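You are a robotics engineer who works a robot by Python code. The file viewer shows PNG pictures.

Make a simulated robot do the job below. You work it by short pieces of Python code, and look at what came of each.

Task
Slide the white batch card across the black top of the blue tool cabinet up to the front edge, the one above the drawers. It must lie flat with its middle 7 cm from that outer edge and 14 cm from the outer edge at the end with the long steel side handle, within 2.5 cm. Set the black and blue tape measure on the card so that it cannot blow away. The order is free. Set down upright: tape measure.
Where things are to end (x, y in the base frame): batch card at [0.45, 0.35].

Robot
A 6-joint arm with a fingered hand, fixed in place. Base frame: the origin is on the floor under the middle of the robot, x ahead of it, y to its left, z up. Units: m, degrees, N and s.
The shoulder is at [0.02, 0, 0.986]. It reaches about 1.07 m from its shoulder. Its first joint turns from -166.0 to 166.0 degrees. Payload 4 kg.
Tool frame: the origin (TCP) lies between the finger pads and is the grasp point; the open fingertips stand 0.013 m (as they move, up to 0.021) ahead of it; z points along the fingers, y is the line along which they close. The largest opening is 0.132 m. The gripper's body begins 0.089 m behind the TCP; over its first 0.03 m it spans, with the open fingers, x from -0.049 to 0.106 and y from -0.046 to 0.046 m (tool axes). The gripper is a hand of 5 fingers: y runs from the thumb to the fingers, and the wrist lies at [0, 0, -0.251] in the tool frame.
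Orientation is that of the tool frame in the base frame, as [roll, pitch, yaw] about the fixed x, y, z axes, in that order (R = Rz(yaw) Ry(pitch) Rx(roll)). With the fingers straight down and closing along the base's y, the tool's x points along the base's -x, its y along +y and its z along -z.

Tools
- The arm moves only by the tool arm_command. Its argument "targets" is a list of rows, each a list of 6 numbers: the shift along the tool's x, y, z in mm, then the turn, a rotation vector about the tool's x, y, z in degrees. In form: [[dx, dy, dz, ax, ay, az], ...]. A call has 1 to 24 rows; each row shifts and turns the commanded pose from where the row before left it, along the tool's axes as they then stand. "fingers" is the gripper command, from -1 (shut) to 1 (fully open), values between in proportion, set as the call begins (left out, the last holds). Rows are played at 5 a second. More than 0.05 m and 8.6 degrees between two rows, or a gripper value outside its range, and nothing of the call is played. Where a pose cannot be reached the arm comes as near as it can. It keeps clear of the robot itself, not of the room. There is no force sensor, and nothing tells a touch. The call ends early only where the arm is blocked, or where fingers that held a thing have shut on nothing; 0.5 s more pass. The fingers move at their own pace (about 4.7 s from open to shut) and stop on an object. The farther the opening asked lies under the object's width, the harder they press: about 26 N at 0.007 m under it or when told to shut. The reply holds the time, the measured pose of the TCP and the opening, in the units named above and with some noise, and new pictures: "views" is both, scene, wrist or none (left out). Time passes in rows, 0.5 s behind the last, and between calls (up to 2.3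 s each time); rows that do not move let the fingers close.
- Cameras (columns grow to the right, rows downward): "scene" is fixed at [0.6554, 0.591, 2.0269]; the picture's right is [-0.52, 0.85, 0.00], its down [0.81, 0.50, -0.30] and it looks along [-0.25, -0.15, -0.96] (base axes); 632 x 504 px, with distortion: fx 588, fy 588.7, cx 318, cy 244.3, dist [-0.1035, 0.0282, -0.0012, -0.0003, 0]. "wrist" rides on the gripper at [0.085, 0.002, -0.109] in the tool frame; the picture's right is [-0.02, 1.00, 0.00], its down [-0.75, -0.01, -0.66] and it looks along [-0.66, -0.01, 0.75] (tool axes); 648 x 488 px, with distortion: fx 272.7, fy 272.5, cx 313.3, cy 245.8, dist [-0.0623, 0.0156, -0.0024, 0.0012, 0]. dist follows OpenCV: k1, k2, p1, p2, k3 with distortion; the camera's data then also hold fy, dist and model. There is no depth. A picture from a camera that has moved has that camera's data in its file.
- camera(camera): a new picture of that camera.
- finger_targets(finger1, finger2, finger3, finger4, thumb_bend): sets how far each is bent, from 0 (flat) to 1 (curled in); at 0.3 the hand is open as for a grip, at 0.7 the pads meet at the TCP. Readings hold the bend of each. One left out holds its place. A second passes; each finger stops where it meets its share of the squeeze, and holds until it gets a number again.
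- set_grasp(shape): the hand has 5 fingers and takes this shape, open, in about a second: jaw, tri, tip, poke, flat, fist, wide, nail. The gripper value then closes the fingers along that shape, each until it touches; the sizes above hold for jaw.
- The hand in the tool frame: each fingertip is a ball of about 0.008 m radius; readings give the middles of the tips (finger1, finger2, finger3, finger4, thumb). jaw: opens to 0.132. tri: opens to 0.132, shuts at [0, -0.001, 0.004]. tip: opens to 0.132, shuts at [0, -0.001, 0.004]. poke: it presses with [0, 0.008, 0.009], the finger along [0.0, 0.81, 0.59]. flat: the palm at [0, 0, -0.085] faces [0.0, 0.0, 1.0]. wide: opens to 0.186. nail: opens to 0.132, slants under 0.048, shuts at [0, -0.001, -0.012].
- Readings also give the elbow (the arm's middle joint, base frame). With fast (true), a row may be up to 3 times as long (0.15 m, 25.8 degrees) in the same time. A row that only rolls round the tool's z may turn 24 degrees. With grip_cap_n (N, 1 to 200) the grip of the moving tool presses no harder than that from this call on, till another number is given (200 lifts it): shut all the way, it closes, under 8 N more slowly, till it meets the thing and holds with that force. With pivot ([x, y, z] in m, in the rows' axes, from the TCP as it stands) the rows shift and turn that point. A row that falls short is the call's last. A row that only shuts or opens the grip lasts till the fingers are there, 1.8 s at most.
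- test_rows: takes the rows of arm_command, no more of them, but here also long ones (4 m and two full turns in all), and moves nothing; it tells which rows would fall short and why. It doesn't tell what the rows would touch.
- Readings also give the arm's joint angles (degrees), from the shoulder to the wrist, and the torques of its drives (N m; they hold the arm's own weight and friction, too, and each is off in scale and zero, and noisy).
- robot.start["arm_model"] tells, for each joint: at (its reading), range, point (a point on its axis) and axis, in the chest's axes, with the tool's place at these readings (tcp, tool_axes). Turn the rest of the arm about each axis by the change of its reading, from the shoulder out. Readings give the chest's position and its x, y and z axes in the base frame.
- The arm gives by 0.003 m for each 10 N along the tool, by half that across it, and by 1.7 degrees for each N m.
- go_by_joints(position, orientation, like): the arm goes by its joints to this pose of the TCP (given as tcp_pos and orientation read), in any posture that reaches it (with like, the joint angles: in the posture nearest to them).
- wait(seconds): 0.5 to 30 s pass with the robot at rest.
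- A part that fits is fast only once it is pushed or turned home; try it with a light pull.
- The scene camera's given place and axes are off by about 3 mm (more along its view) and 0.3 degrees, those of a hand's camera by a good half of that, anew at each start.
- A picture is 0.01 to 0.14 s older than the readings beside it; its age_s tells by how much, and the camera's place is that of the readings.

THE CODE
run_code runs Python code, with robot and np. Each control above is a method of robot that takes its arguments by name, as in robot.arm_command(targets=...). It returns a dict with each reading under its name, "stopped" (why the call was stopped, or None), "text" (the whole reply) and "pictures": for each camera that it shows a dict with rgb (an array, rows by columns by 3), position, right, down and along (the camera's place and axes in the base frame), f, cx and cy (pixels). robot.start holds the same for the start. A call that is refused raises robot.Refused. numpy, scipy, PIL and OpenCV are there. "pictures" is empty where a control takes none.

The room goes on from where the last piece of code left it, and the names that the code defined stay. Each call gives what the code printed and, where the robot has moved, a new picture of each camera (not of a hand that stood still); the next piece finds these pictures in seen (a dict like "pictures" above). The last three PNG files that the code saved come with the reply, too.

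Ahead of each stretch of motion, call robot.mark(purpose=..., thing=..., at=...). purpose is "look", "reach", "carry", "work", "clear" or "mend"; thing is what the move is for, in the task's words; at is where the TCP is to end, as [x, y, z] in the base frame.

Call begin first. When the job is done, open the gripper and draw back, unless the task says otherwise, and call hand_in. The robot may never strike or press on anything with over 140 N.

Request:
begin()

```text
The code runs in /workdir/runs/start0.
t: 0.0
tcp_pos: [0.1562, 0.4355, 1.2007]
orientation: [179.9, 0.0, 180.0]
gripper_width: 0.1318
shape: jaw
bend: [0.3, 0.3, 0.3, 0.3, 0.3]
fingertips: [[0.0349, 0.0738, 0.0045], [0.0113, 0.0734, 0.0055], [-0.0122, 0.0739, 0.0051], [-0.0348, 0.0742, 0.0053], [0.0002, -0.0757, 0.0031]]
joint angles: [-72.4, 7.3, 0.0, 85.8, -0.2, 86.9, -17.4]
joint torques: [0.24, -13.18, 0.91, -6.41, -0.05, 0.02, 0.1]
elbow: [0.0514, 0.0938, 1.4313]
chest position: [0.0, -0.0002, 0.9856]
chest axes: [[1.0, 0.0004, 0.0], [-0.0004, 1.0, 0.0], [0.0, 0.0, 1.0]]
at 0 s; pictures: scene, wrist
```

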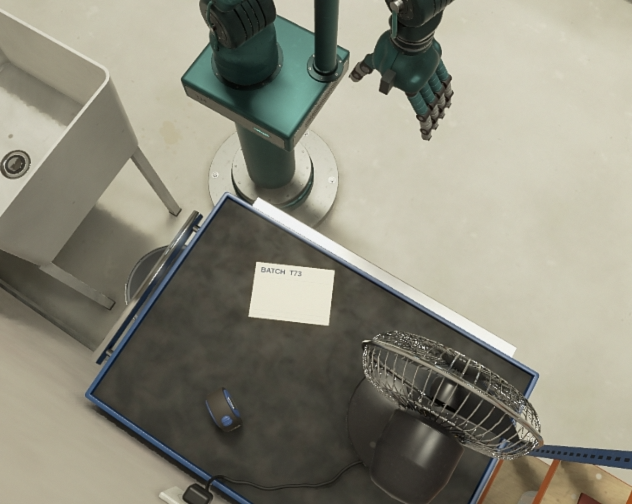

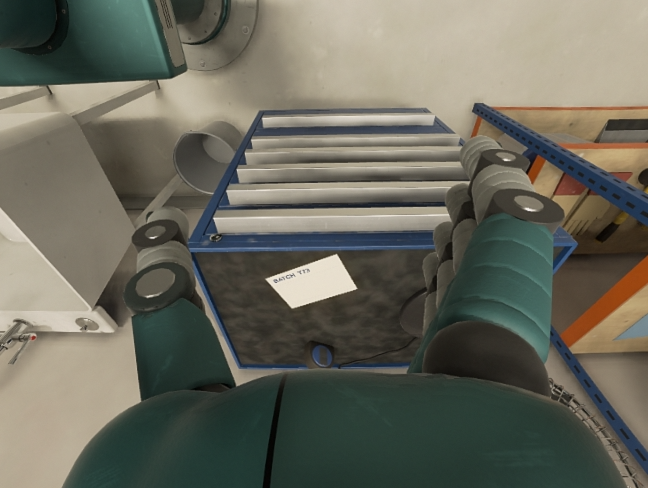

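```python
import cv2, json
from PIL import Image
print({k:v for k,v in robot.start.items() if k not in('pictures',)})
for n,p in robot.start['pictures'].items():
    print(n,{k:v for k,v in p.items() if k!='rgb'})
S0=robot.start['pictures']['scene'];W0=robot.start['pictures']['wrist']
def save(p,name,box=None,s=3):
    im=p['rgb']
    if box: im=im[box[1]:box[3],box[0]:box[2]]
    im=cv2.resize(np.asarray(im,dtype=np.uint8),None,fx=s,fy=s,interpolation=cv2.INTER_CUBIC)
    Image.fromarray(im).save(name)
save(S0,'s0.png',(60,170,580,504),3)
save(W0,'w0.png',(160,90,600,390),3)
```

```text
{'stopped': None, 'text': 't: 0.0\ntcp_pos: [0.1562, 0.4355, 1.2007]\norientation: [179.9, 0.0, 180.0]\ngripper_width: 0.1318\nshape: jaw\nbend: [0.3, 0.3, 0.3, 0.3, 0.3]\nfingertips: [[0.0349, 0.0738, 0.0045], [0.0113, 0.0734, 0.0055], [-0.0122, 0.0739, 0.0051], [-0.0348, 0.0742, 0.0053], [0.0002, -0.0757, 0.0031]]\njoint angles: [-72.4, 7.3, 0.0, 85.8, -0.2, 86.9, -17.4]\njoint torques: [0.24, -13.18, 0.91, -6.41, -0.05, 0.02, 0.1]\nelbow: [0.0514, 0.0938, 1.4313]\nchest position: [0.0, -0.0002, 0.9856]\nchest axes: [[1.0, 0.0004, 0.0], [-0.0004, 1.0, 0.0], [0.0, 0.0, 1.0]]', 't': 0.0, 'tcp_pos': [0.1562, 0.4355, 1.2007], 'orientation': [179.9, 0.0, 180.0], 'gripper_width': 0.1318, 'shape': 'jaw', 'bend': [0.3, 0.3, 0.3, 0.3, 0.3], 'fingertips': [[0.0349, 0.0738, 0.0045], [0.0113, 0.0734, 0.0055], [-0.0122, 0.0739, 0.0051], [-0.0348, 0.0742, 0.0053], [0.0002, -0.0757, 0.0031]], 'joint angles': [-72.4, 7.3, 0.0, 85.8, -0.2, 86.9, -17.4], 'joint torques': [0.24, -13.18, 0.91, -6.41, -0.05, 0.02, 0.1], 'elbow': [0.0514, 0.0938, 1.4313], 'chest position': [0.0, -0.0002, 0.9856], 'chest axes': [[1.0, 0.0004, 0.0], [-0.0004, 1.0, 0.0], [0.0, 0.0, 1.0]], 'arm_model': {'at': [-72.37, 7.28, 0.0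, 85.85, -0.24, 86.88, -17.42], 'range': [[-164.0, 164.0], [-84.0, 118.0], [0.0, 0.0], [2.0, 147.0], [-84.0, 84.0], [-115.0, 115.0], [-172.0, 172.0]], 'point': [[0.02, 0.0, -0.1761], [0.02, 0.0, 0.0], [0.0252, 0.0165, 0.1353], [0.0496, 0.0931, 0.4459], [0.1329, 0.3552, 0.4713], [0.158, 0.4353, 0.4667], [0.158, 0.4353, 0.3967]], 'axis': [[0.0, 0.0, -1.0], [-0.953, 0.3029, 0.0], [0.0, 0.0, 0.0], [-0.953, 0.3029, 0.0], [-0.0165, -0.052, -0.9985], [-0.9543, 0.299, 0.0002], [-0.0003, -0.0001, -1.0]], 'slides': [False, False, False, False, False, False, False], 'tcp': [0.1579, 0.4352, 0.2154], 'tool_axes': [[-1.0, -0.0004, 0.0003], [-0.0004, 1.0, -0.0001], [-0.0003, -0.0001, -1.0]]}}
scene {'position': array([0.6554, 0.591 , 2.0269]), 'right': array([-0.5226,  0.8526,  0.    ]), 'down': array([ 0.8146,  0.4993, -0.2952]), 'along': array([-0.2517, -0.1543, -0.9554]), 'f': 588.0, 'cx': 318.0, 'cy': 244.3, 'fy': 588.7, 'dist': array([-0.1035,  0.0282, -0.0012, -0.0003,  0.    ]), 'model': 'radial', 'age_s': 0.049}
wrist {'position': array([0.0753, 0.4357, 1.3105]), 'right': array([0.0188, 0.9998, 0.0013]), 'down': array([ 0.7528, -0.015 ,  0.658 ]), 'along': array([ 0.658 , -0.0114, -0.753 ]), 'f': 272.7, 'cx': 313.3, 'cy': 245.8, 'fy': 272.5, 'dist': array([-0.0623,  0.0156, -0.0024,  0.0012,  0.    ]), 'model': 'radial', 'age_s': 0.028}
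at 0 s; pictures: s0.png, w0.png
```

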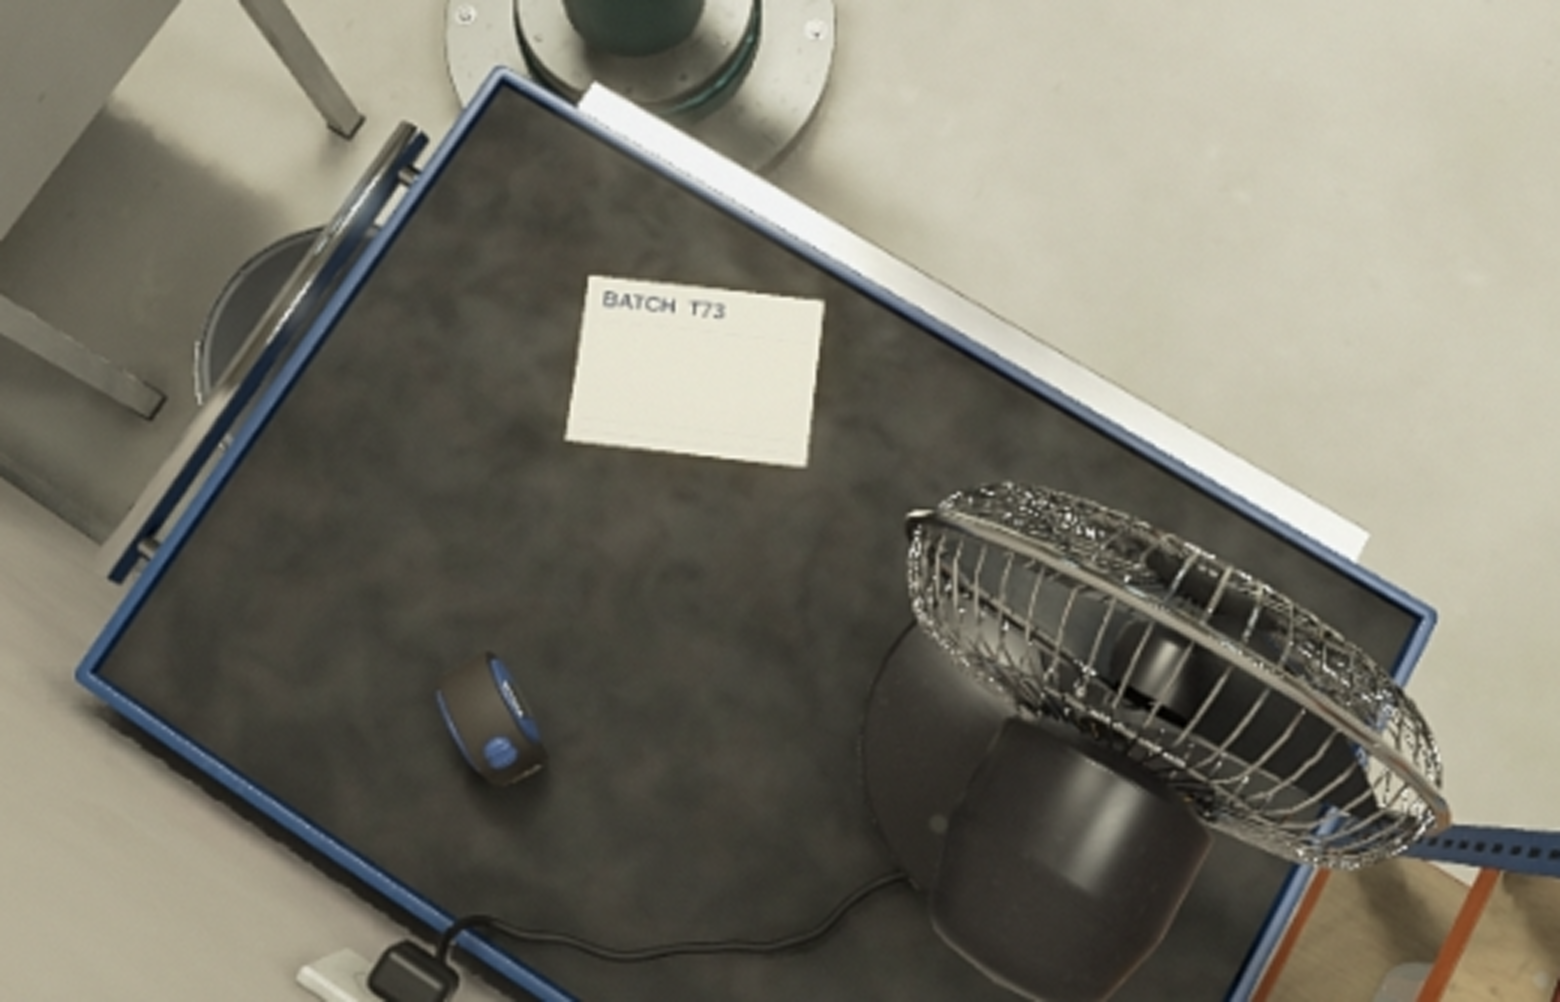

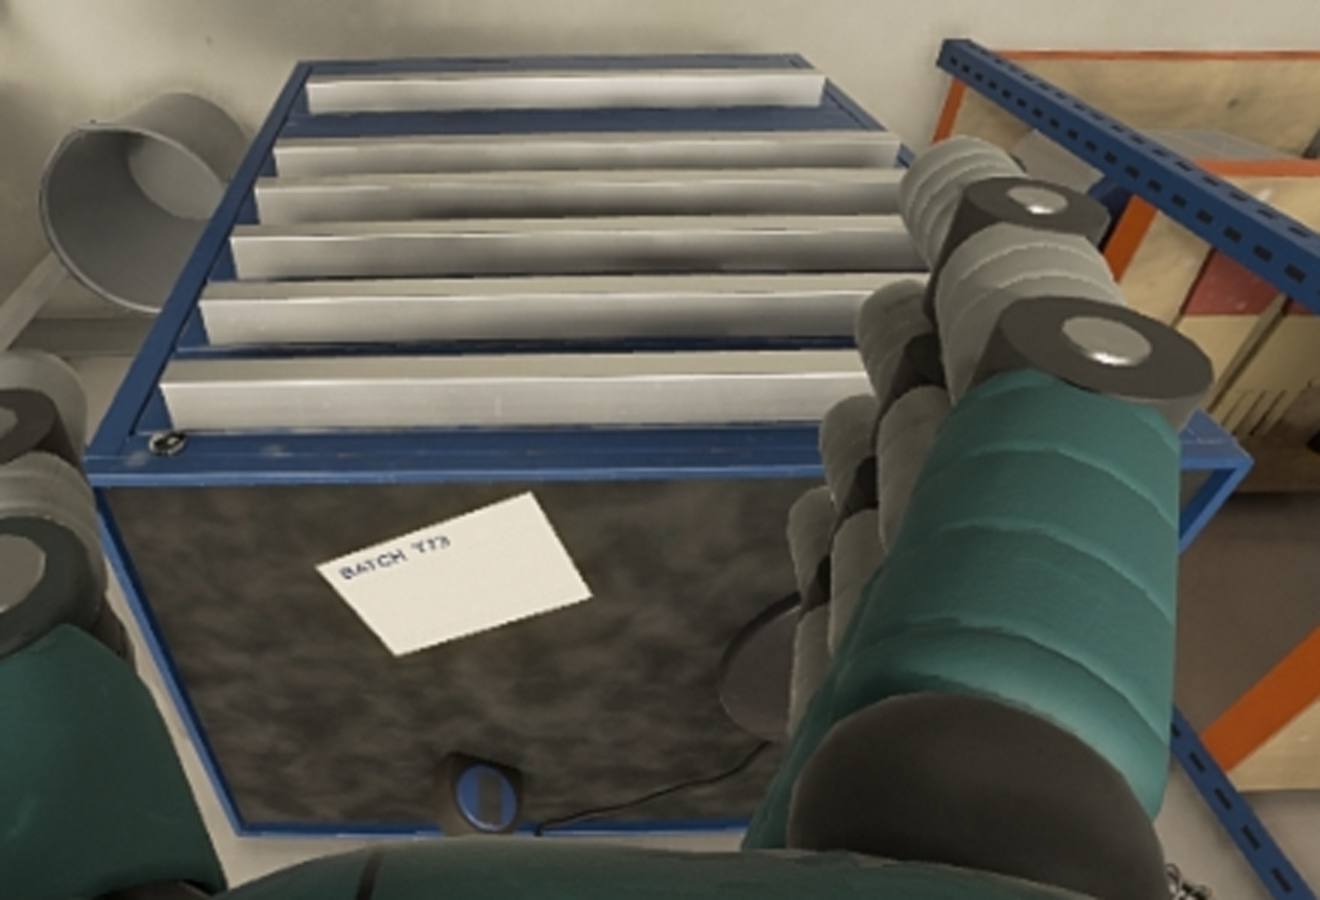

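```python
def KD(p): return np.array([[p['f'],0,p['cx']],[0,p['fy'],p['cy']],[0,0,1.]]),np.array(p['dist'],float)
def ray(p,uv):
    K,D=KD(p)
    n=cv2.undistortPointsIter(np.array([[uv]],float),K,D,None,None,(3,100,1e-10))[0,0]
    d=n[0]*np.array(p['right'])+n[1]*np.array(p['down'])+np.array(p['along'])
    return np.array(p['position']),d/np.linalg.norm(d)
def onz(p,uv,z):
    o,d=ray(p,uv);return o+d*(z-o[2])/d[2]
def proj(p,P):
    K,D=KD(p);P=np.atleast_2d(P)-np.array(p['position'])
    c=P@np.array([p['right'],p['down'],p['along']]).T
    return cv2.projectPoints(c,np.zeros(3),np.zeros(3),K,D)[0][:,0]
def tri(obs):
    A=np.zeros((3,3));b=np.zeros(3);rs=[ray(p,uv) for p,uv in obs]
    for o,d in rs:
        M=np.eye(3)-np.outer(d,d);A+=M;b+=M@o
    X=np.linalg.solve(A,b)
    return X,[np.linalg.norm(np.cross(X-o,d)) for o,d in rs]
def un(uv,box,s): return ((uv[0]+.5)/s-.5+box[0],(uv[1]+.5)/s-.5+box[1])
np.set_printoptions(precision=4,suppress=True)
ps=[(590,276),(824,301),(806,466),(566,440),(499,66),(1438,612),(76,680)]
pw=[(316,566),(531,492),(593,596),(397,656),(86,474),(1253,462),(238,836)]
for a,b in zip(ps,pw):
    print(tri([(S0,un(a,(60,170),3)),(W0,un(b,(160,90),3))]))
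save(S0,'s1.png',(190,370,260,445),12)
save(W0,'w1.png',(295,330,350,380),16)
```

```text
(array([0.4639, 0.3366, 0.9586]), [np.float64(0.0005648940864940913), np.float64(0.000564894086493912)])
(array([0.4012, 0.471 , 0.9595]), [np.float64(2.1803057505710142e-05), np.float64(2.18030575058149e-05)])
(array([0.4958, 0.5155, 0.9599]), [np.float64(0.00019225073890262714), np.float64(0.00019225073890247006)])
(array([0.5591, 0.3816, 0.9601]), [np.float64(0.00033773864696701883), np.float64(0.0003377386469670139)])
(array([0.3785, 0.2126, 0.9642]), [np.float64(0.0023571227891217537), np.float64(0.002357122789121628)])
(array([0.3773, 0.8852, 0.9714]), [np.float64(0.00012308310722173896), np.float64(0.00012308310722184744)])
(array([0.8356, 0.2117, 0.9666]), [np.float64(0.0017535764963458253), np.float64(0.0017535764963458574)])
at 0 s; pictures: s1.png, w1.png
```

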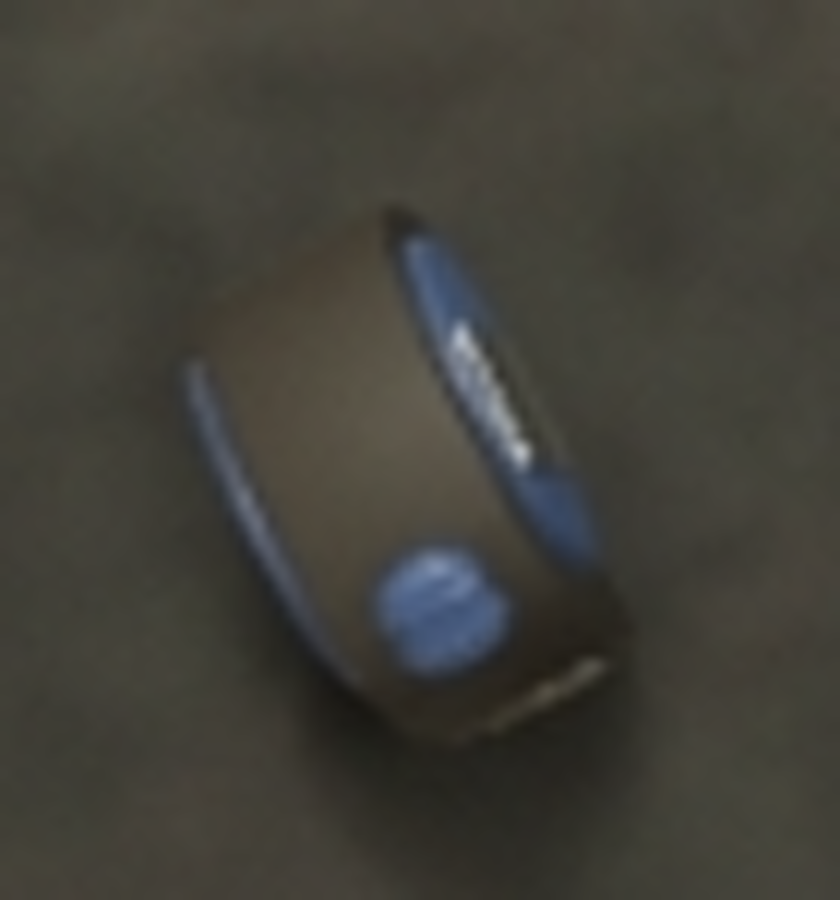

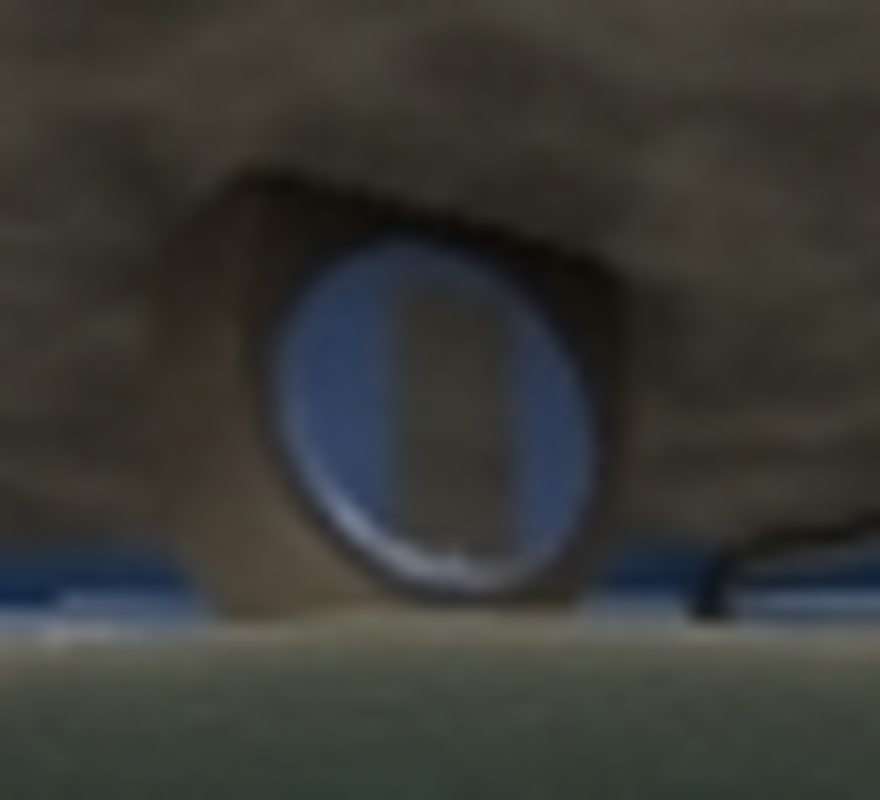

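```python
def avg(cam,n=6):
    ims=[]
    for i in range(n):
        r=robot.camera(camera=cam);p=r['pictures'][cam];ims.append(p['rgb'].astype(float))
    q=dict(p);q['rgb']=np.mean(ims,0).round().astype(np.uint8);print(r.get('t'));return q,ims
SA,ims=avg('scene',5)
WA,_=avg('wrist',4)
d=np.abs(ims[-1]-S0['rgb'].astype(float)).mean(2)
Image.fromarray(np.hstack([np.clip(d*6,0,255).astype(np.uint8)[...,None].repeat(3,2),SA['rgb']])).save('d.png')
def gam(p,g=0.6):
    q=dict(p);q['rgb']=(255*(p['rgb']/255.)**g).astype(np.uint8);return q
def gain(p,g=2.0):
    q=dict(p);q['rgb']=np.clip(p['rgb']*g,0,255).astype(np.uint8);return q
save(gain(SA),'s1.png',(190,370,260,445),12)
save(gain(WA),'w1.png',(295,330,350,380),16)
for z in (1.15,1.2,1.25,1.3):
    a=onz(S0,(362,343),z);b=onz(S0,(542,445),z);print(z,a,b,np.linalg.norm(a-b))
print(onz(S0,(347,420),0.965))
```

```text
None
None
1.15 [0.5212 0.5856 1.15  ] [0.5141 0.885  1.15  ] 0.29942381904417953
1.2 [0.5289 0.5859 1.2   ] [0.5222 0.8682 1.2   ] 0.2823509590234144
1.25 [0.5365 0.5862 1.25  ] [0.5302 0.8514 1.25  ] 0.2652780990026493
1.3 [0.5442 0.5865 1.3   ] [0.5383 0.8347 1.3   ] 0.248205238981884
[0.6228 0.6305 0.965 ]
at 0 s; pictures: d.png, s1.png, w1.png
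```

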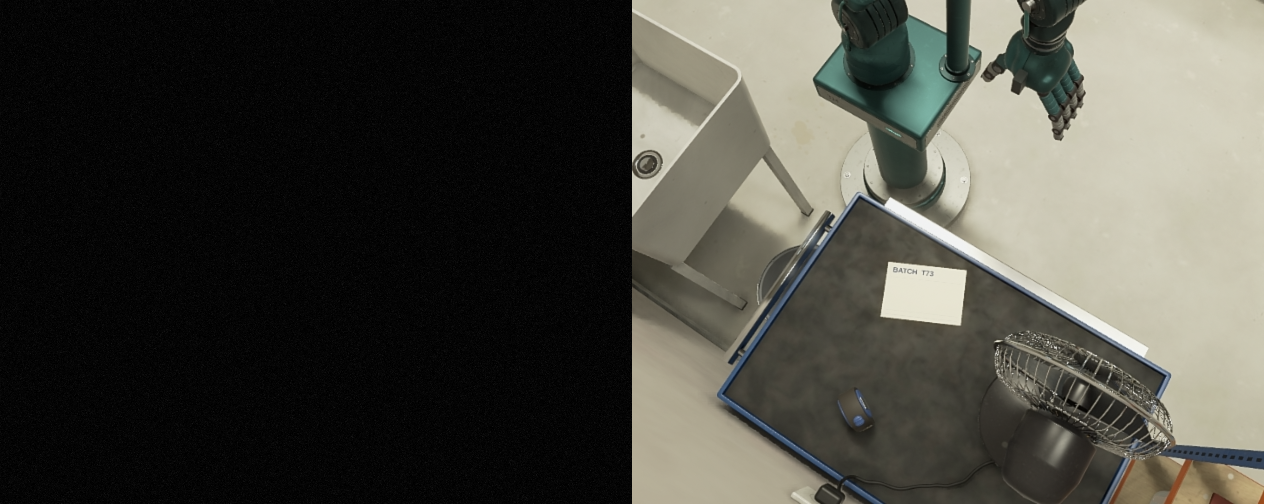

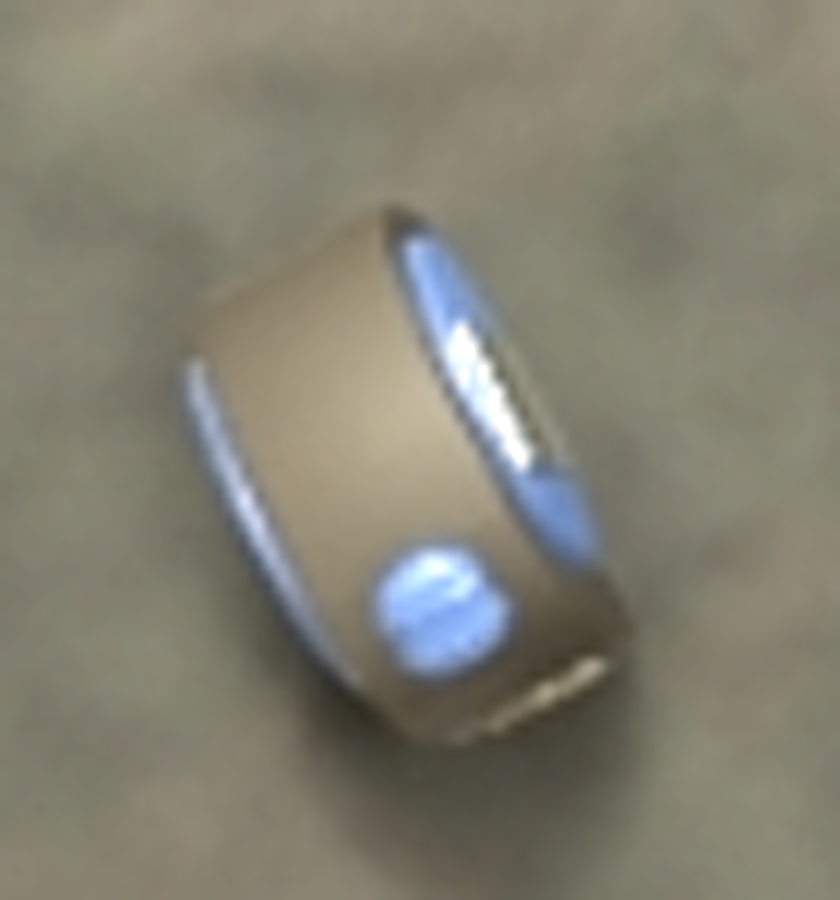

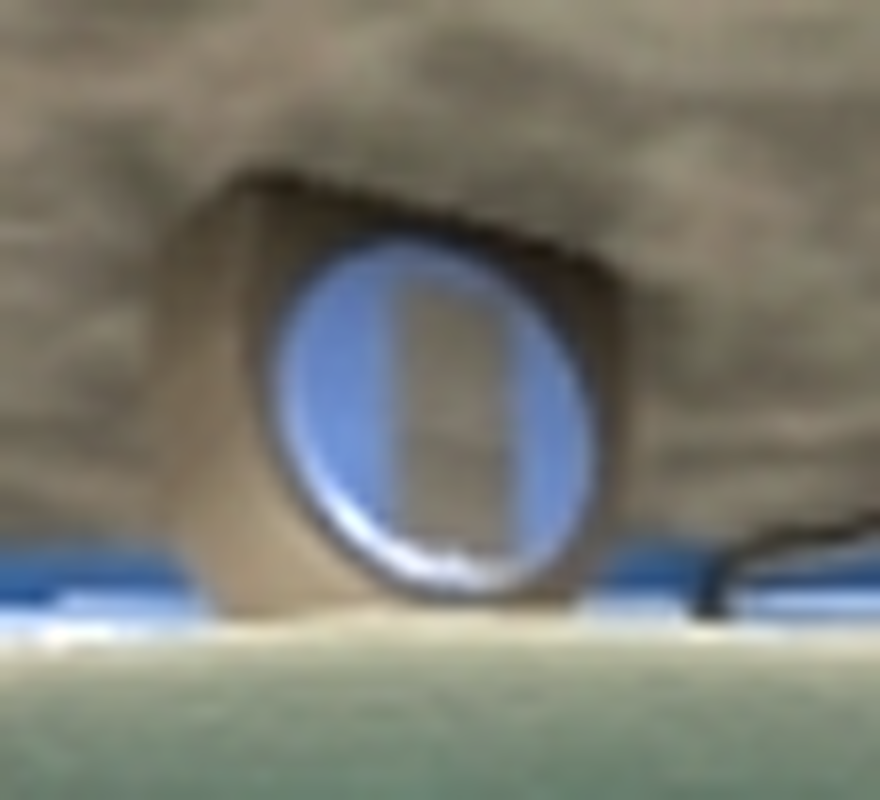

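```python
from scipy.spatial.transform import Rotation as Rot, Slerp
ZT=0.9595
for uv in [(250,172),(625,268),(160,235)]:
    print('tape base (wrist)',onz(WA,un(uv,(295,330),16),ZT))
for uv,z in [((392,203),ZT+0.005),((195,310),ZT+0.04),((635,630),ZT+0.005),((440,745),ZT+0.02),((415,235),ZT+.036),((590,570),ZT+.036),((190,355),ZT+.036),((355,690),ZT+.036)]:
    print('tape scene',onz(SA,un(uv,(190,370),12),z))
Rdown=Rot.from_euler('xyz',[180,0,180],degrees=True)
def Rz(a): return Rot.from_euler('z',a,degrees=True)
cmdP=np.array(robot.start['tcp_pos']);cmdR=Rdown
def mkrows(poses,P=None,R=None):
    P=cmdP if P is None else P;R=cmdR if R is None else R;rows=[]
    for p,r in poses:
        rows.append([float(v) for v in list(R.inv().apply(np.array(p)-P)*1000)+list((R.inv()*r).as_rotvec(degrees=True))]);P=np.array(p);R=r
    return rows
def bez(ctrl,R0,R1,n,rspan=(0,1)):
    from math import comb
    ctrl=np.array(ctrl,float);k=len(ctrl)-1;t=np.linspace(0,1,400)
    C=sum(comb(k,i)*(t**i*(1-t)**(k-i))[:,None]*ctrl[i] for i in range(k+1))
    s=np.r_[0,np.cumsum(np.linalg.norm(np.diff(C,axis=0),axis=1))];s/=s[-1]
    sl=Slerp([0,1],Rot.concatenate([R0,R1]));out=[]
    for i in range(1,n+1):
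        u=i/n;e=u*u*(3-2*u)
        v=np.clip((u-rspan[0])/(rspan[1]-rspan[0]),0,1);v=v*v*(3-2*v)
        out.append((np.array([np.interp(e,s,C[:,j]) for j in range(3)]),sl(v)))
    return out
log=[]
def go(poses,**kw):
    global cmdP,cmdR
    r=robot.arm_command(targets=mkrows(poses),**kw)
    cmdP,cmdR=np.array(poses[-1][0]),poses[-1][1];log.append((cmdP.copy(),cmdR,r))
    print('cmd',cmdP,cmdR.as_euler('xyz',degrees=True),'stopped',r['stopped']);print('\n'.join(r['text'].split('\n')[:9]));return r
def tips(r):
    return np.array(r['tcp_pos'])+Rot.from_euler('xyz',r['orientation'],degrees=True).apply(r['fingertips'])
cc=np.array([tri([(S0,un(a,(60,170),3)),(W0,un(b,(160,90),3))])[0] for a,b in zip(ps[:4],pw[:4])])
C0=cc.mean(0);v=cc[1]-cc[0]+cc[2]-cc[3];A0=np.degrees(np.arctan2(v[1],v[0]))-90;print(C0,A0)
path=bez([cmdP,[0.38,0.43,1.17],[C0[0],C0[1],1.10],[C0[0],C0[1],0.992]],cmdR,Rz(A0)*Rdown,14)
rows=np.array(mkrows(path));print(np.linalg.norm(rows[:,:3],axis=1).max())
print(robot.test_rows(targets=rows.tolist())['text'])
for tilt in (15,20,25,30):
    Rg=Rz(60)*Rdown*Rot.from_euler('y',-tilt,degrees=True)
    print(tilt,Rg.apply([0,0,1]),robot.test_rows(targets=mkrows([([0.5,0.35,1.1],Rg),(np.array([0.72,0.41,1.0])-0.07*Rg.apply([0,0,1]),Rg),([0.72,0.41,1.0],Rg),([0.72,0.41,1.02],Rg)]))['text'])
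```

```text
tape base (wrist) [0.6942 0.4166 0.9595]
tape base (wrist) [0.7255 0.4758 0.9595]
tape base (wrist) [0.7134 0.4018 0.9595]
tape scene [0.6894 0.4124 0.9645]
tape scene [0.7157 0.4027 0.9995]
tape scene [0.7216 0.4767 0.9645]
tape scene [0.749  0.4633 0.9795]
tape scene [0.6904 0.4229 0.9955]
tape scene [0.7162 0.4701 0.9955]
tape scene [0.7216 0.4049 0.9955]
tape scene [0.7477 0.4509 0.9955]
[0.48   0.4262 0.9595] 25.163725414979595
44.76248100134413
would fall short: row 2, 3, 4, 5, 6, 7, 8, 9, 10, 12, 13, 14 (row 2: the arm would meet the robot's body; short by 0.005 m and 0.0 degrees; another posture of the arm reaches the last pose)
fingertips at the last pose, as now bent (base frame): [[0.418, 0.478, 0.987], [0.439, 0.488, 0.987], [0.461, 0.498, 0.987], [0.482, 0.508, 0.987], [0.514, 0.357, 0.989]]
15 [ 0.1294  0.2241 -0.9659] would fall short: row 2, 3, 4 (row 2: the arm can't take that pose from this posture; short by 0.044 m and 0.0 degrees; another posture of the arm reaches the last pose)
fingertips at the last pose, as now bent (base frame): [[0.641, 0.419, 1.006], [0.652, 0.438, 1.012], [0.664, 0.458, 1.018], [0.675, 0.477, 1.024], [0.788, 0.373, 1.017]]
20 [ 0.171   0.2962 -0.9397] would fall short: row 2 (row 2: the arm can't take that pose from this posture; short by 0.011 m and 0.0 degrees; another posture of the arm reaches the last pose)
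fingertips at the last pose, as now bent (base frame): [[0.642, 0.42, 1.003], [0.653, 0.439, 1.011], [0.664, 0.458, 1.019], [0.675, 0.477, 1.027], [0.788, 0.373, 1.017]]
25 [ 0.2113  0.366  -0.9063] every row is in reach
fingertips at the last pose, as now bent (base frame): [[0.643, 0.421, 1.001], [0.653, 0.439, 1.01], [0.664, 0.458, 1.021], [0.674, 0.476, 1.03], [0.788, 0.373, 1.017]]
30 [ 0.25   0.433 -0.866] every row is in reach
fingertips at the last pose, as now bent (base frame): [[0.644, 0.423, 0.998], [0.654, 0.44, 1.01], [0.664, 0.458, 1.022], [0.674, 0.475, 1.033], [0.788, 0.373, 1.017]]
at 0 s; pictures: scene, wrist
```

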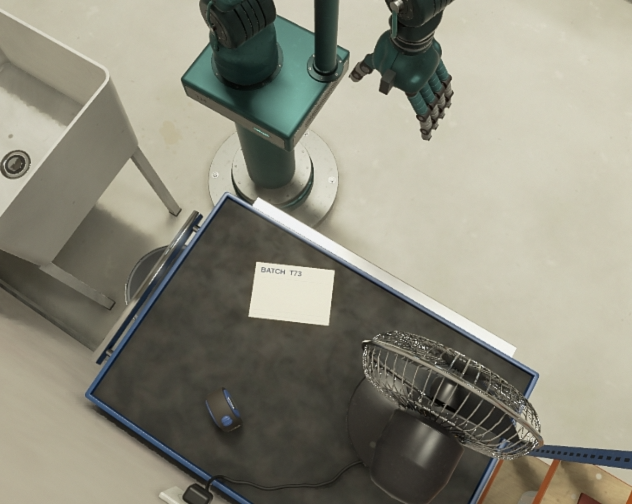

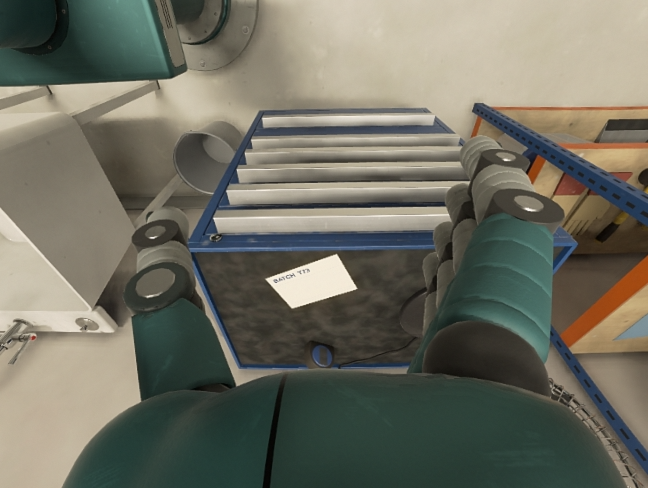

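```python
for z in (0.7,0.75,0.8,0.85): print(z,onz(S0,(325,68),z),onz(S0,(247,55),z))
save(S0,'s0.png',(160,0,500,200),4)
def T(poses,show=True):
    t=robot.test_rows(targets=mkrows(poses));
    if show: print(t['text'].split('\n')[0])
    return t
t=T(path);print({k:v for k,v in t.items() if k not in('text','pictures')})
print(rows[:4])
T([path[-1]])
for dx in (0.005,0.01,0.02,0.04,0.1,0.2,0.3):
    print(dx,end=' ');T([(cmdP+[dx,0,0],cmdR)])
for i in range(14):
    print(i,path[i][0],end=' ');T([path[i]])
```

```text
0.7 [-0.1165  0.1395  0.7   ] [-0.0435 -0.0585  0.7   ]
0.75 [-0.0874  0.1565  0.75  ] [-0.0172 -0.034   0.75  ]
0.8 [-0.0583  0.1735  0.8   ] [ 0.0092 -0.0096  0.8   ]
0.85 [-0.0292  0.1905  0.85  ] [0.0355 0.0149 0.85  ]
would fall short: row 2, 3, 4, 5, 6, 7, 8, 9, 10, 12, 13, 14 (row 2: the arm would meet the robot's body; short by 0.005 m and 0.0 degrees; another posture of the arm reaches the last pose)
{'stopped': None, 'would fall short': "row 2, 3, 4, 5, 6, 7, 8, 9, 10, 12, 13, 14 (row 2: the arm would meet the robot's body; short by 0.005 m and 0.0 degrees; another posture of the arm reaches the last pose)", 'fingertips at the last pose, as now bent (base frame)': [[0.418, 0.478, 0.987], [0.439, 0.488, 0.987], [0.461, 0.498, 0.987], [0.482, 0.508, 0.987], [0.514, 0.357, 0.989]]}
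[[ -6.0736  -0.1496   0.8474   0.       0.      -0.3668]
 [-16.9813  -0.5307   2.5226   0.       0.      -1.0271]
 [-25.9851  -1.2893   4.3418   0.       0.      -1.5773]
 [-33.0074  -2.5699   6.4876   0.       0.      -2.0175]]
would fall short: row 1 (row 1: the arm would meet the robot's body; short by 0.361 m and 24.0 degrees; another posture of the arm reaches the last pose)
0.005 every row is in reach
0.01 every row is in reach
0.02 every row is in reach
0.04 would fall short: row 1 (row 1: the arm would meet the robot's body; short by 0.023 m and 0.0 degrees; no clear posture reaches the last pose from here; it does with the tool turned by [-15.0, 0.0, 0.0] degrees about the base axes)
0.1 would fall short: row 1 (row 1: the arm would meet the robot's body; short by 0.083 m and 0.0 degrees; another posture of the arm reaches the last pose)
0.2 would fall short: row 1 (row 1: the arm would meet the robot's body; short by 0.183 m and 0.0 degrees; another posture of the arm reaches the last pose)
0.3 would fall short: row 1 (row 1: the arm would meet the robot's body; short by 0.283 m and 0.0 degrees; another posture of the arm reaches the last pose)
0 [0.1623 0.4354 1.1999] every row is in reach
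1 [0.1793 0.4349 1.1973] would fall short: row 1 (row 1: the arm would meet the robot's body; short by 0.004 m and 0.0 degrees; no clear posture reaches the last pose from here; it does with the tool turned by [-15.0, 0.0, 0.0] degrees about the base axes)
2 [0.2053 0.4343 1.193 ] would fall short: row 1 (row 1: the arm would meet the robot's body; short by 0.031 m and 2.0 degrees; no clear posture reaches the last pose from here; it does with the tool turned by [-15.0, -1.0, 0.0] degrees about the base axes)
3 [0.2384 0.4334 1.1865] would fall short: row 1 (row 1: the arm would meet the robot's body; short by 0.064 m and 3.0 degrees; another posture of the arm reaches the last pose)
4 [0.2765 0.4324 1.1774] would fall short: row 1 (row 1: the arm would meet the robot's body; short by 0.102 m and 6.0 degrees; another posture of the arm reaches the last pose)
5 [0.3176 0.4313 1.165 ] would fall short: row 1 (row 1: the arm would meet the robot's body; short by 0.145 m and 8.0 degrees; another posture of the arm reaches the last pose)
6 [0.3593 0.4301 1.1486] would fall short: row 1 (row 1: the arm would meet the robot's body; short by 0.189 m and 11.0 degrees; another posture of the arm reaches the last pose)
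7 [0.3987 0.4289 1.1275] would fall short: row 1 (row 1: the arm would meet the robot's body; short by 0.234 m and 14.0 degrees; another posture of the arm reaches the last pose)
8 [0.4326 0.4278 1.1013] would fall short: row 1 (row 1: the arm would meet the robot's body; short by 0.274 m and 17.0 degrees; another posture of the arm reaches the last pose)
9 [0.4576 0.427  1.0712] would fall short: row 1 (row 1: the arm would meet the robot's body; short by 0.308 m and 19.0 degrees; another posture of the arm reaches the last pose)
10 [0.4722 0.4265 1.0409] would fall short: row 1 (row 1: the arm would meet the robot's body; short by 0.332 m and 20.0 degrees; another posture of the arm reaches the last pose)
11 [0.4783 0.4262 1.0152] would fall short: row 1 (row 1: the arm would meet the robot's body; short by 0.348 m and 22.0 degrees; another posture of the arm reaches the last pose)
12 [0.4799 0.4262 0.9981] would fall short: row 1 (row 1: the arm would meet the robot's body; short by 0.358 m and 24.0 degrees; another posture of the arm reaches the last pose)
13 [0.48   0.4262 0.992 ] would fall short: row 1 (row 1: the arm would meet the robot's body; short by 0.361 m and 24.0 degrees; another posture of the arm reaches the last pose)
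at 0 s; pictures: scene, wrist, s0.png
```

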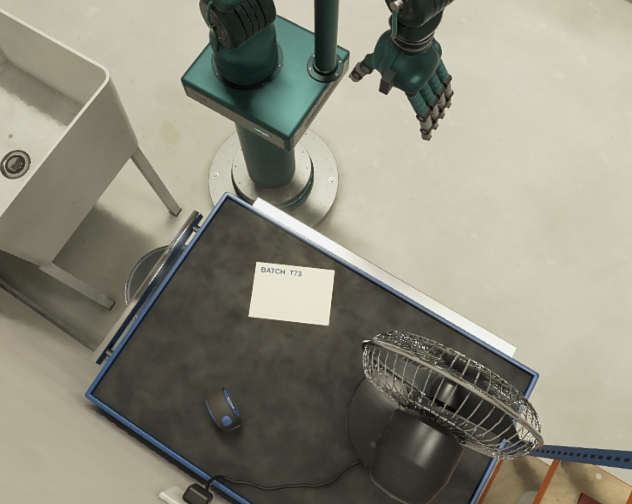

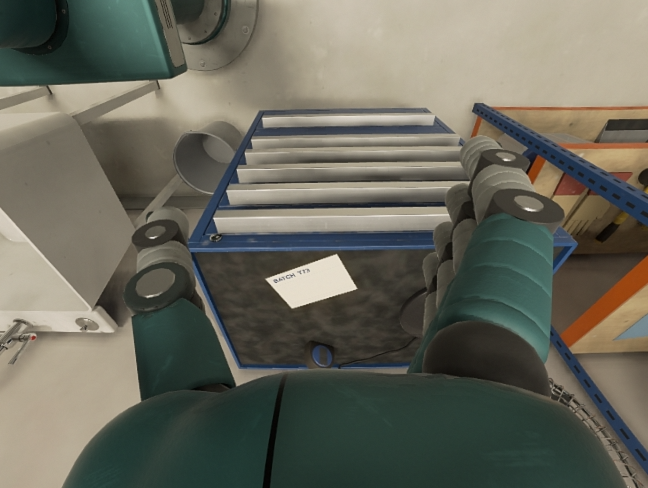

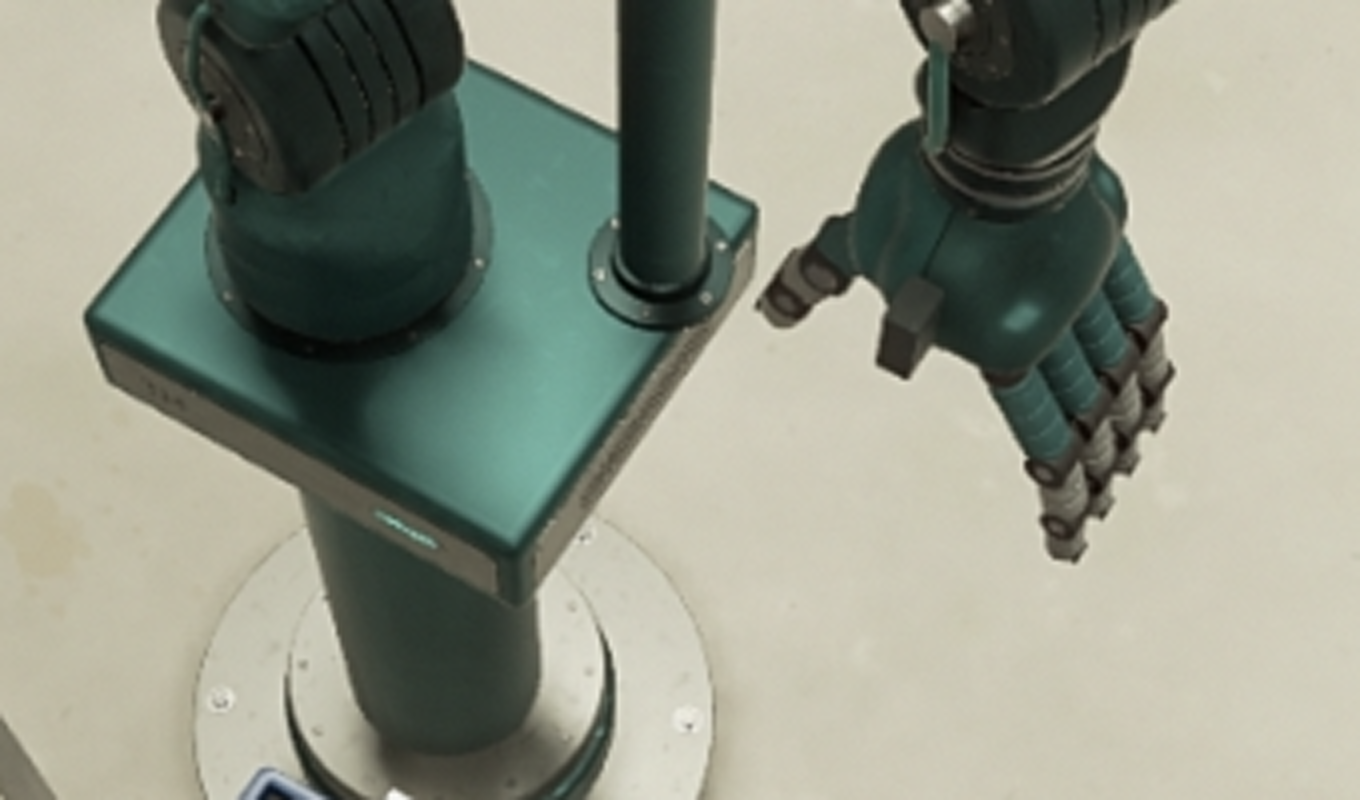

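```python
for d in [(0.1,0,-0.02),(0.1,0,-0.04),(0.1,0,-0.06),(0.1,0,-0.1),(0.1,-0.02,0),(0.1,-0.04,0),(0.1,-0.08,0),(0.1,0.04,0),(0.1,0.1,0),(0,0.1,0),(0,-0.1,0),(0,0,-0.1),(0,0,0.1),(-0.1,0,0),(0.1,-0.03,-0.04),(0.1,-0.05,-0.05)]:
    print(d,end=' ');T([(cmdP+d,cmdR)])
for c1 in ([0.25,0.42,1.10],[0.28,0.38,1.12],[0.25,0.38,1.10],[0.22,0.43,1.08]):
    path=bez([cmdP,c1,[C0[0],C0[1],1.10],[C0[0],C0[1],0.992]],cmdR,Rz(A0)*Rdown,14)
    print(c1,end=' ');T(path)
```

```text
(0.1, 0, -0.02) would fall short: row 1 (row 1: the arm would meet the robot's body; short by 0.084 m and 0.0 degrees; another posture of the arm reaches the last pose)
(0.1, 0, -0.04) would fall short: row 1 (row 1: the arm would meet the robot's body; short by 0.088 m and 0.0 degrees; another posture of the arm reaches the last pose)
(0.1, 0, -0.06) would fall short: row 1 (row 1: the arm would meet the robot's body; short by 0.095 m and 0.0 degrees; another posture of the arm reaches the last pose)
(0.1, 0, -0.1) would fall short: row 1 (row 1: the arm would meet the robot's body; short by 0.115 m and 0.0 degrees; another posture of the arm reaches the last pose)
(0.1, -0.02, 0) would fall short: row 1 (row 1: the arm would meet the robot's body; short by 0.071 m and 0.0 degrees; another posture of the arm reaches the last pose)
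(0.1, -0.04, 0) every row is in reach
(0.1, -0.08, 0) every row is in reach
(0.1, 0.04, 0) would fall short: row 1 (row 1: the arm would meet the robot's body; short by 0.097 m and 0.0 degrees; another posture of the arm reaches the last pose)
(0.1, 0.1, 0) would fall short: row 1 (row 1: the arm would meet the robot's body; short by 0.134 m and 0.0 degrees; another posture of the arm reaches the last pose)
(0, 0.1, 0) would fall short: row 1 (row 1: the arm would meet the robot's body; short by 0.093 m and 0.0 degrees; another posture of the arm reaches the last pose)
(0, -0.1, 0) every row is in reach
(0, 0, -0.1) every row is in reach
(0, 0, 0.1) would fall short: row 1 (row 1: the arm would meet the robot's body; short by 0.045 m and 0.0 degrees; no clear posture reaches the last pose from here; it does with the tool turned by [0.0, 15.0, 0.0] degrees about the base axes)
(-0.1, 0, 0) would fall short: row 1 (row 1: the arm would meet the robot's body; short by 0.081 m and 0.0 degrees; no clear posture reaches the last pose from here; it does with the tool turned by [11.0, 11.0, 0.0] degrees about the base axes)
(0.1, -0.03, -0.04) every row is in reach
(0.1, -0.05, -0.05) every row is in reach
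[0.25, 0.42, 1.1] would fall short: row 3, 4, 5, 6, 7, 8, 9, 10, 11, 12, 13, 14 (row 3: the arm would meet the robot's body; short by 0.015 m and 1.0 degrees; another posture of the arm reaches the last pose)
[0.28, 0.38, 1.12] every row is in reach
[0.25, 0.38, 1.1] every row is in reach
[0.22, 0.43, 1.08] would fall short: row 3, 4, 5, 6, 7, 8, 9, 10, 11, 12, 13, 14 (row 3: the arm would meet the robot's body; short by 0.013 m and 1.0 degrees; another posture of the arm reaches the last pose)
at 0 s; pictures: scene, wrist
```

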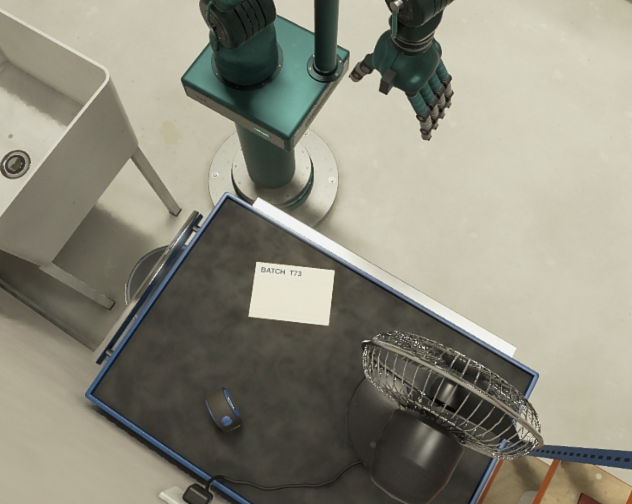

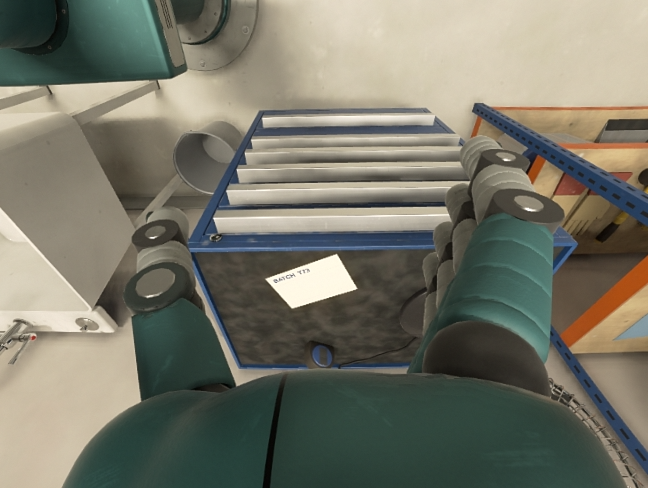

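```python
path=bez([cmdP,[0.28,0.33,1.14],[C0[0]-0.005,C0[1]-0.01,1.11],[C0[0],C0[1],0.992]],cmdR,Rz(A0)*Rdown,14)
print(np.linalg.norm(np.array(mkrows(path))[:,:3],axis=1).max())
t=T(path+[([C0[0],C0[1],0.975],Rz(A0)*Rdown),([0.45,0.35,0.975],Rdown)])
assert 'every row' in t['text']
robot.mark(purpose='reach',thing='white batch card',at=[float(C0[0]),float(C0[1]),0.978])
r=robot.set_grasp(shape='tri');print(r['fingertips'],r['bend'])
t=T(path);assert 'every row' in t['text']
r=go(path,fingers=0.1);print(tips(r))
```

```text
44.64034122647156
every row is in reach
[[0.0349, 0.0996, -0.0101], [0.0113, 0.0734, 0.0055], [-0.0122, 0.0739, 0.0051], [-0.0349, 0.0997, -0.0101], [0.0002, -0.0757, 0.0031]] [0.04, 0.3, 0.3, 0.04, 0.27]
every row is in reach
cmd [0.48   0.4262 0.992 ] [ 180.        0.     -154.8363] stopped None
t: 4.2
tcp_pos: [0.4806, 0.4261, 0.9915]
orientation: [179.7, 0.0, -154.8]
gripper_width: 0.0726
shape: tri
bend: [0.07, 0.48, 0.48, 0.07, 0.48]
fingertips: [[0.0341, 0.0949, -0.0059], [0.0122, 0.0443, 0.0049], [-0.0119, 0.0435, 0.0051], [-0.0349, 0.0952, -0.0049], [0.0002, -0.046, 0.0032]]
joint angles: [-42.6, 33.1, 0.0, 79.5, -0.5, 67.3, -72.1]
joint torques: [0.21, -23.31, 0.66, -5.76, -0.1, -0.01, 0.15]
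[[0.4094 0.4974 0.9979]
 [0.4507 0.461  0.9868]
 [0.4728 0.4706 0.9866]
 [0.4717 0.5271 0.9969]
 [0.5    0.3844 0.9881]]
at 4 s; pictures: scene, wrist
```

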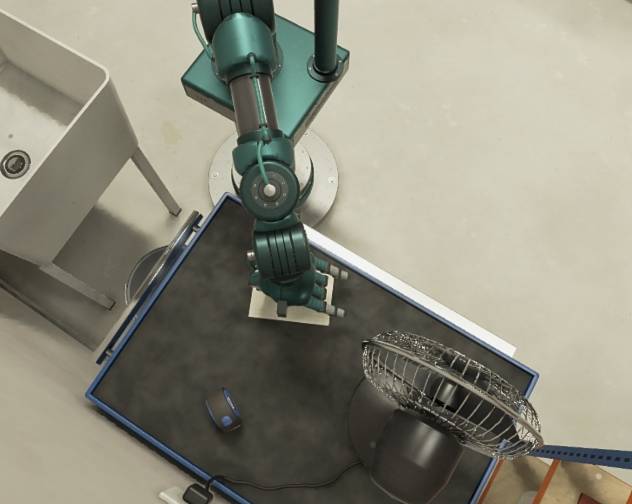

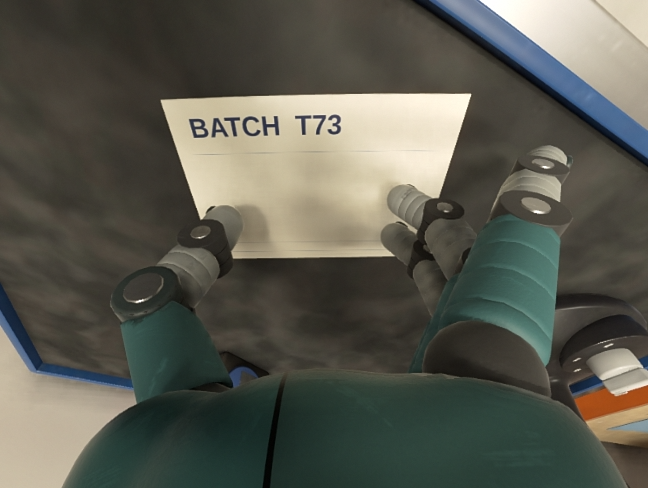

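```python
W1=seen['wrist'];S1=seen['scene']
def sub(p,uv,w=4):
    g=cv2.cvtColor(np.ascontiguousarray(p['rgb']),cv2.COLOR_RGB2GRAY)
    return cv2.cornerSubPix(g,np.array([[uv]],np.float32),(w,w),(-1,-1),(3,50,0.001))[0,0]
a=sub(W1,(161,99));b=sub(W1,(471,93));print(a,b)
for z in (0.957,0.9595,0.962):
    A=onz(W1,a,z);B=onz(W1,b,z);print(z,A,B,np.linalg.norm(A-B))
for i,uv in enumerate((a,b)):
    print(tri([(W1,uv),(W0,un(pw[i],(160,90),3))]),tri([(W1,uv),(S0,un(ps[i],(60,170),3))]))
for uv in [(418,1),(647,169)]: print(onz(W1,uv,ZT))
save(gain(W1,1.3),'w1.png',(380,0,648,260),4)
save(gain(W1,1.8),'w2.png',(200,335,290,395),10)
```

```text
[159.9338  99.51  ] [471.0303  93.585 ]
0.957 [0.4632 0.3334 0.957 ] [0.399  0.4716 0.957 ] 0.15237388376889668
0.9595 [0.4622 0.3344 0.9595] [0.3991 0.4702 0.9595] 0.1497539751758963
0.962 [0.4612 0.3353 0.962 ] [0.3992 0.4688 0.962 ] 0.1471340665828961
(array([0.461 , 0.3361, 0.9618]), [np.float64(0.0008028351010116311), np.float64(0.0008028351010116604)]) (array([0.4633, 0.3352, 0.9573]), [np.float64(0.0016498021549280605), np.float64(0.0016498021549283053)])
(array([0.3994, 0.4703, 0.9608]), [np.float64(0.0007429010822733645), np.float64(0.0007429010822733715)]) (array([0.3998, 0.471 , 0.9574]), [np.float64(0.0008339456471960772), np.float64(0.0008339456471960481)])
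[0.3824 0.4259 0.9595]
[0.3844 0.5958 0.9595]
at 4 s; pictures: w1.png, w2.png
```

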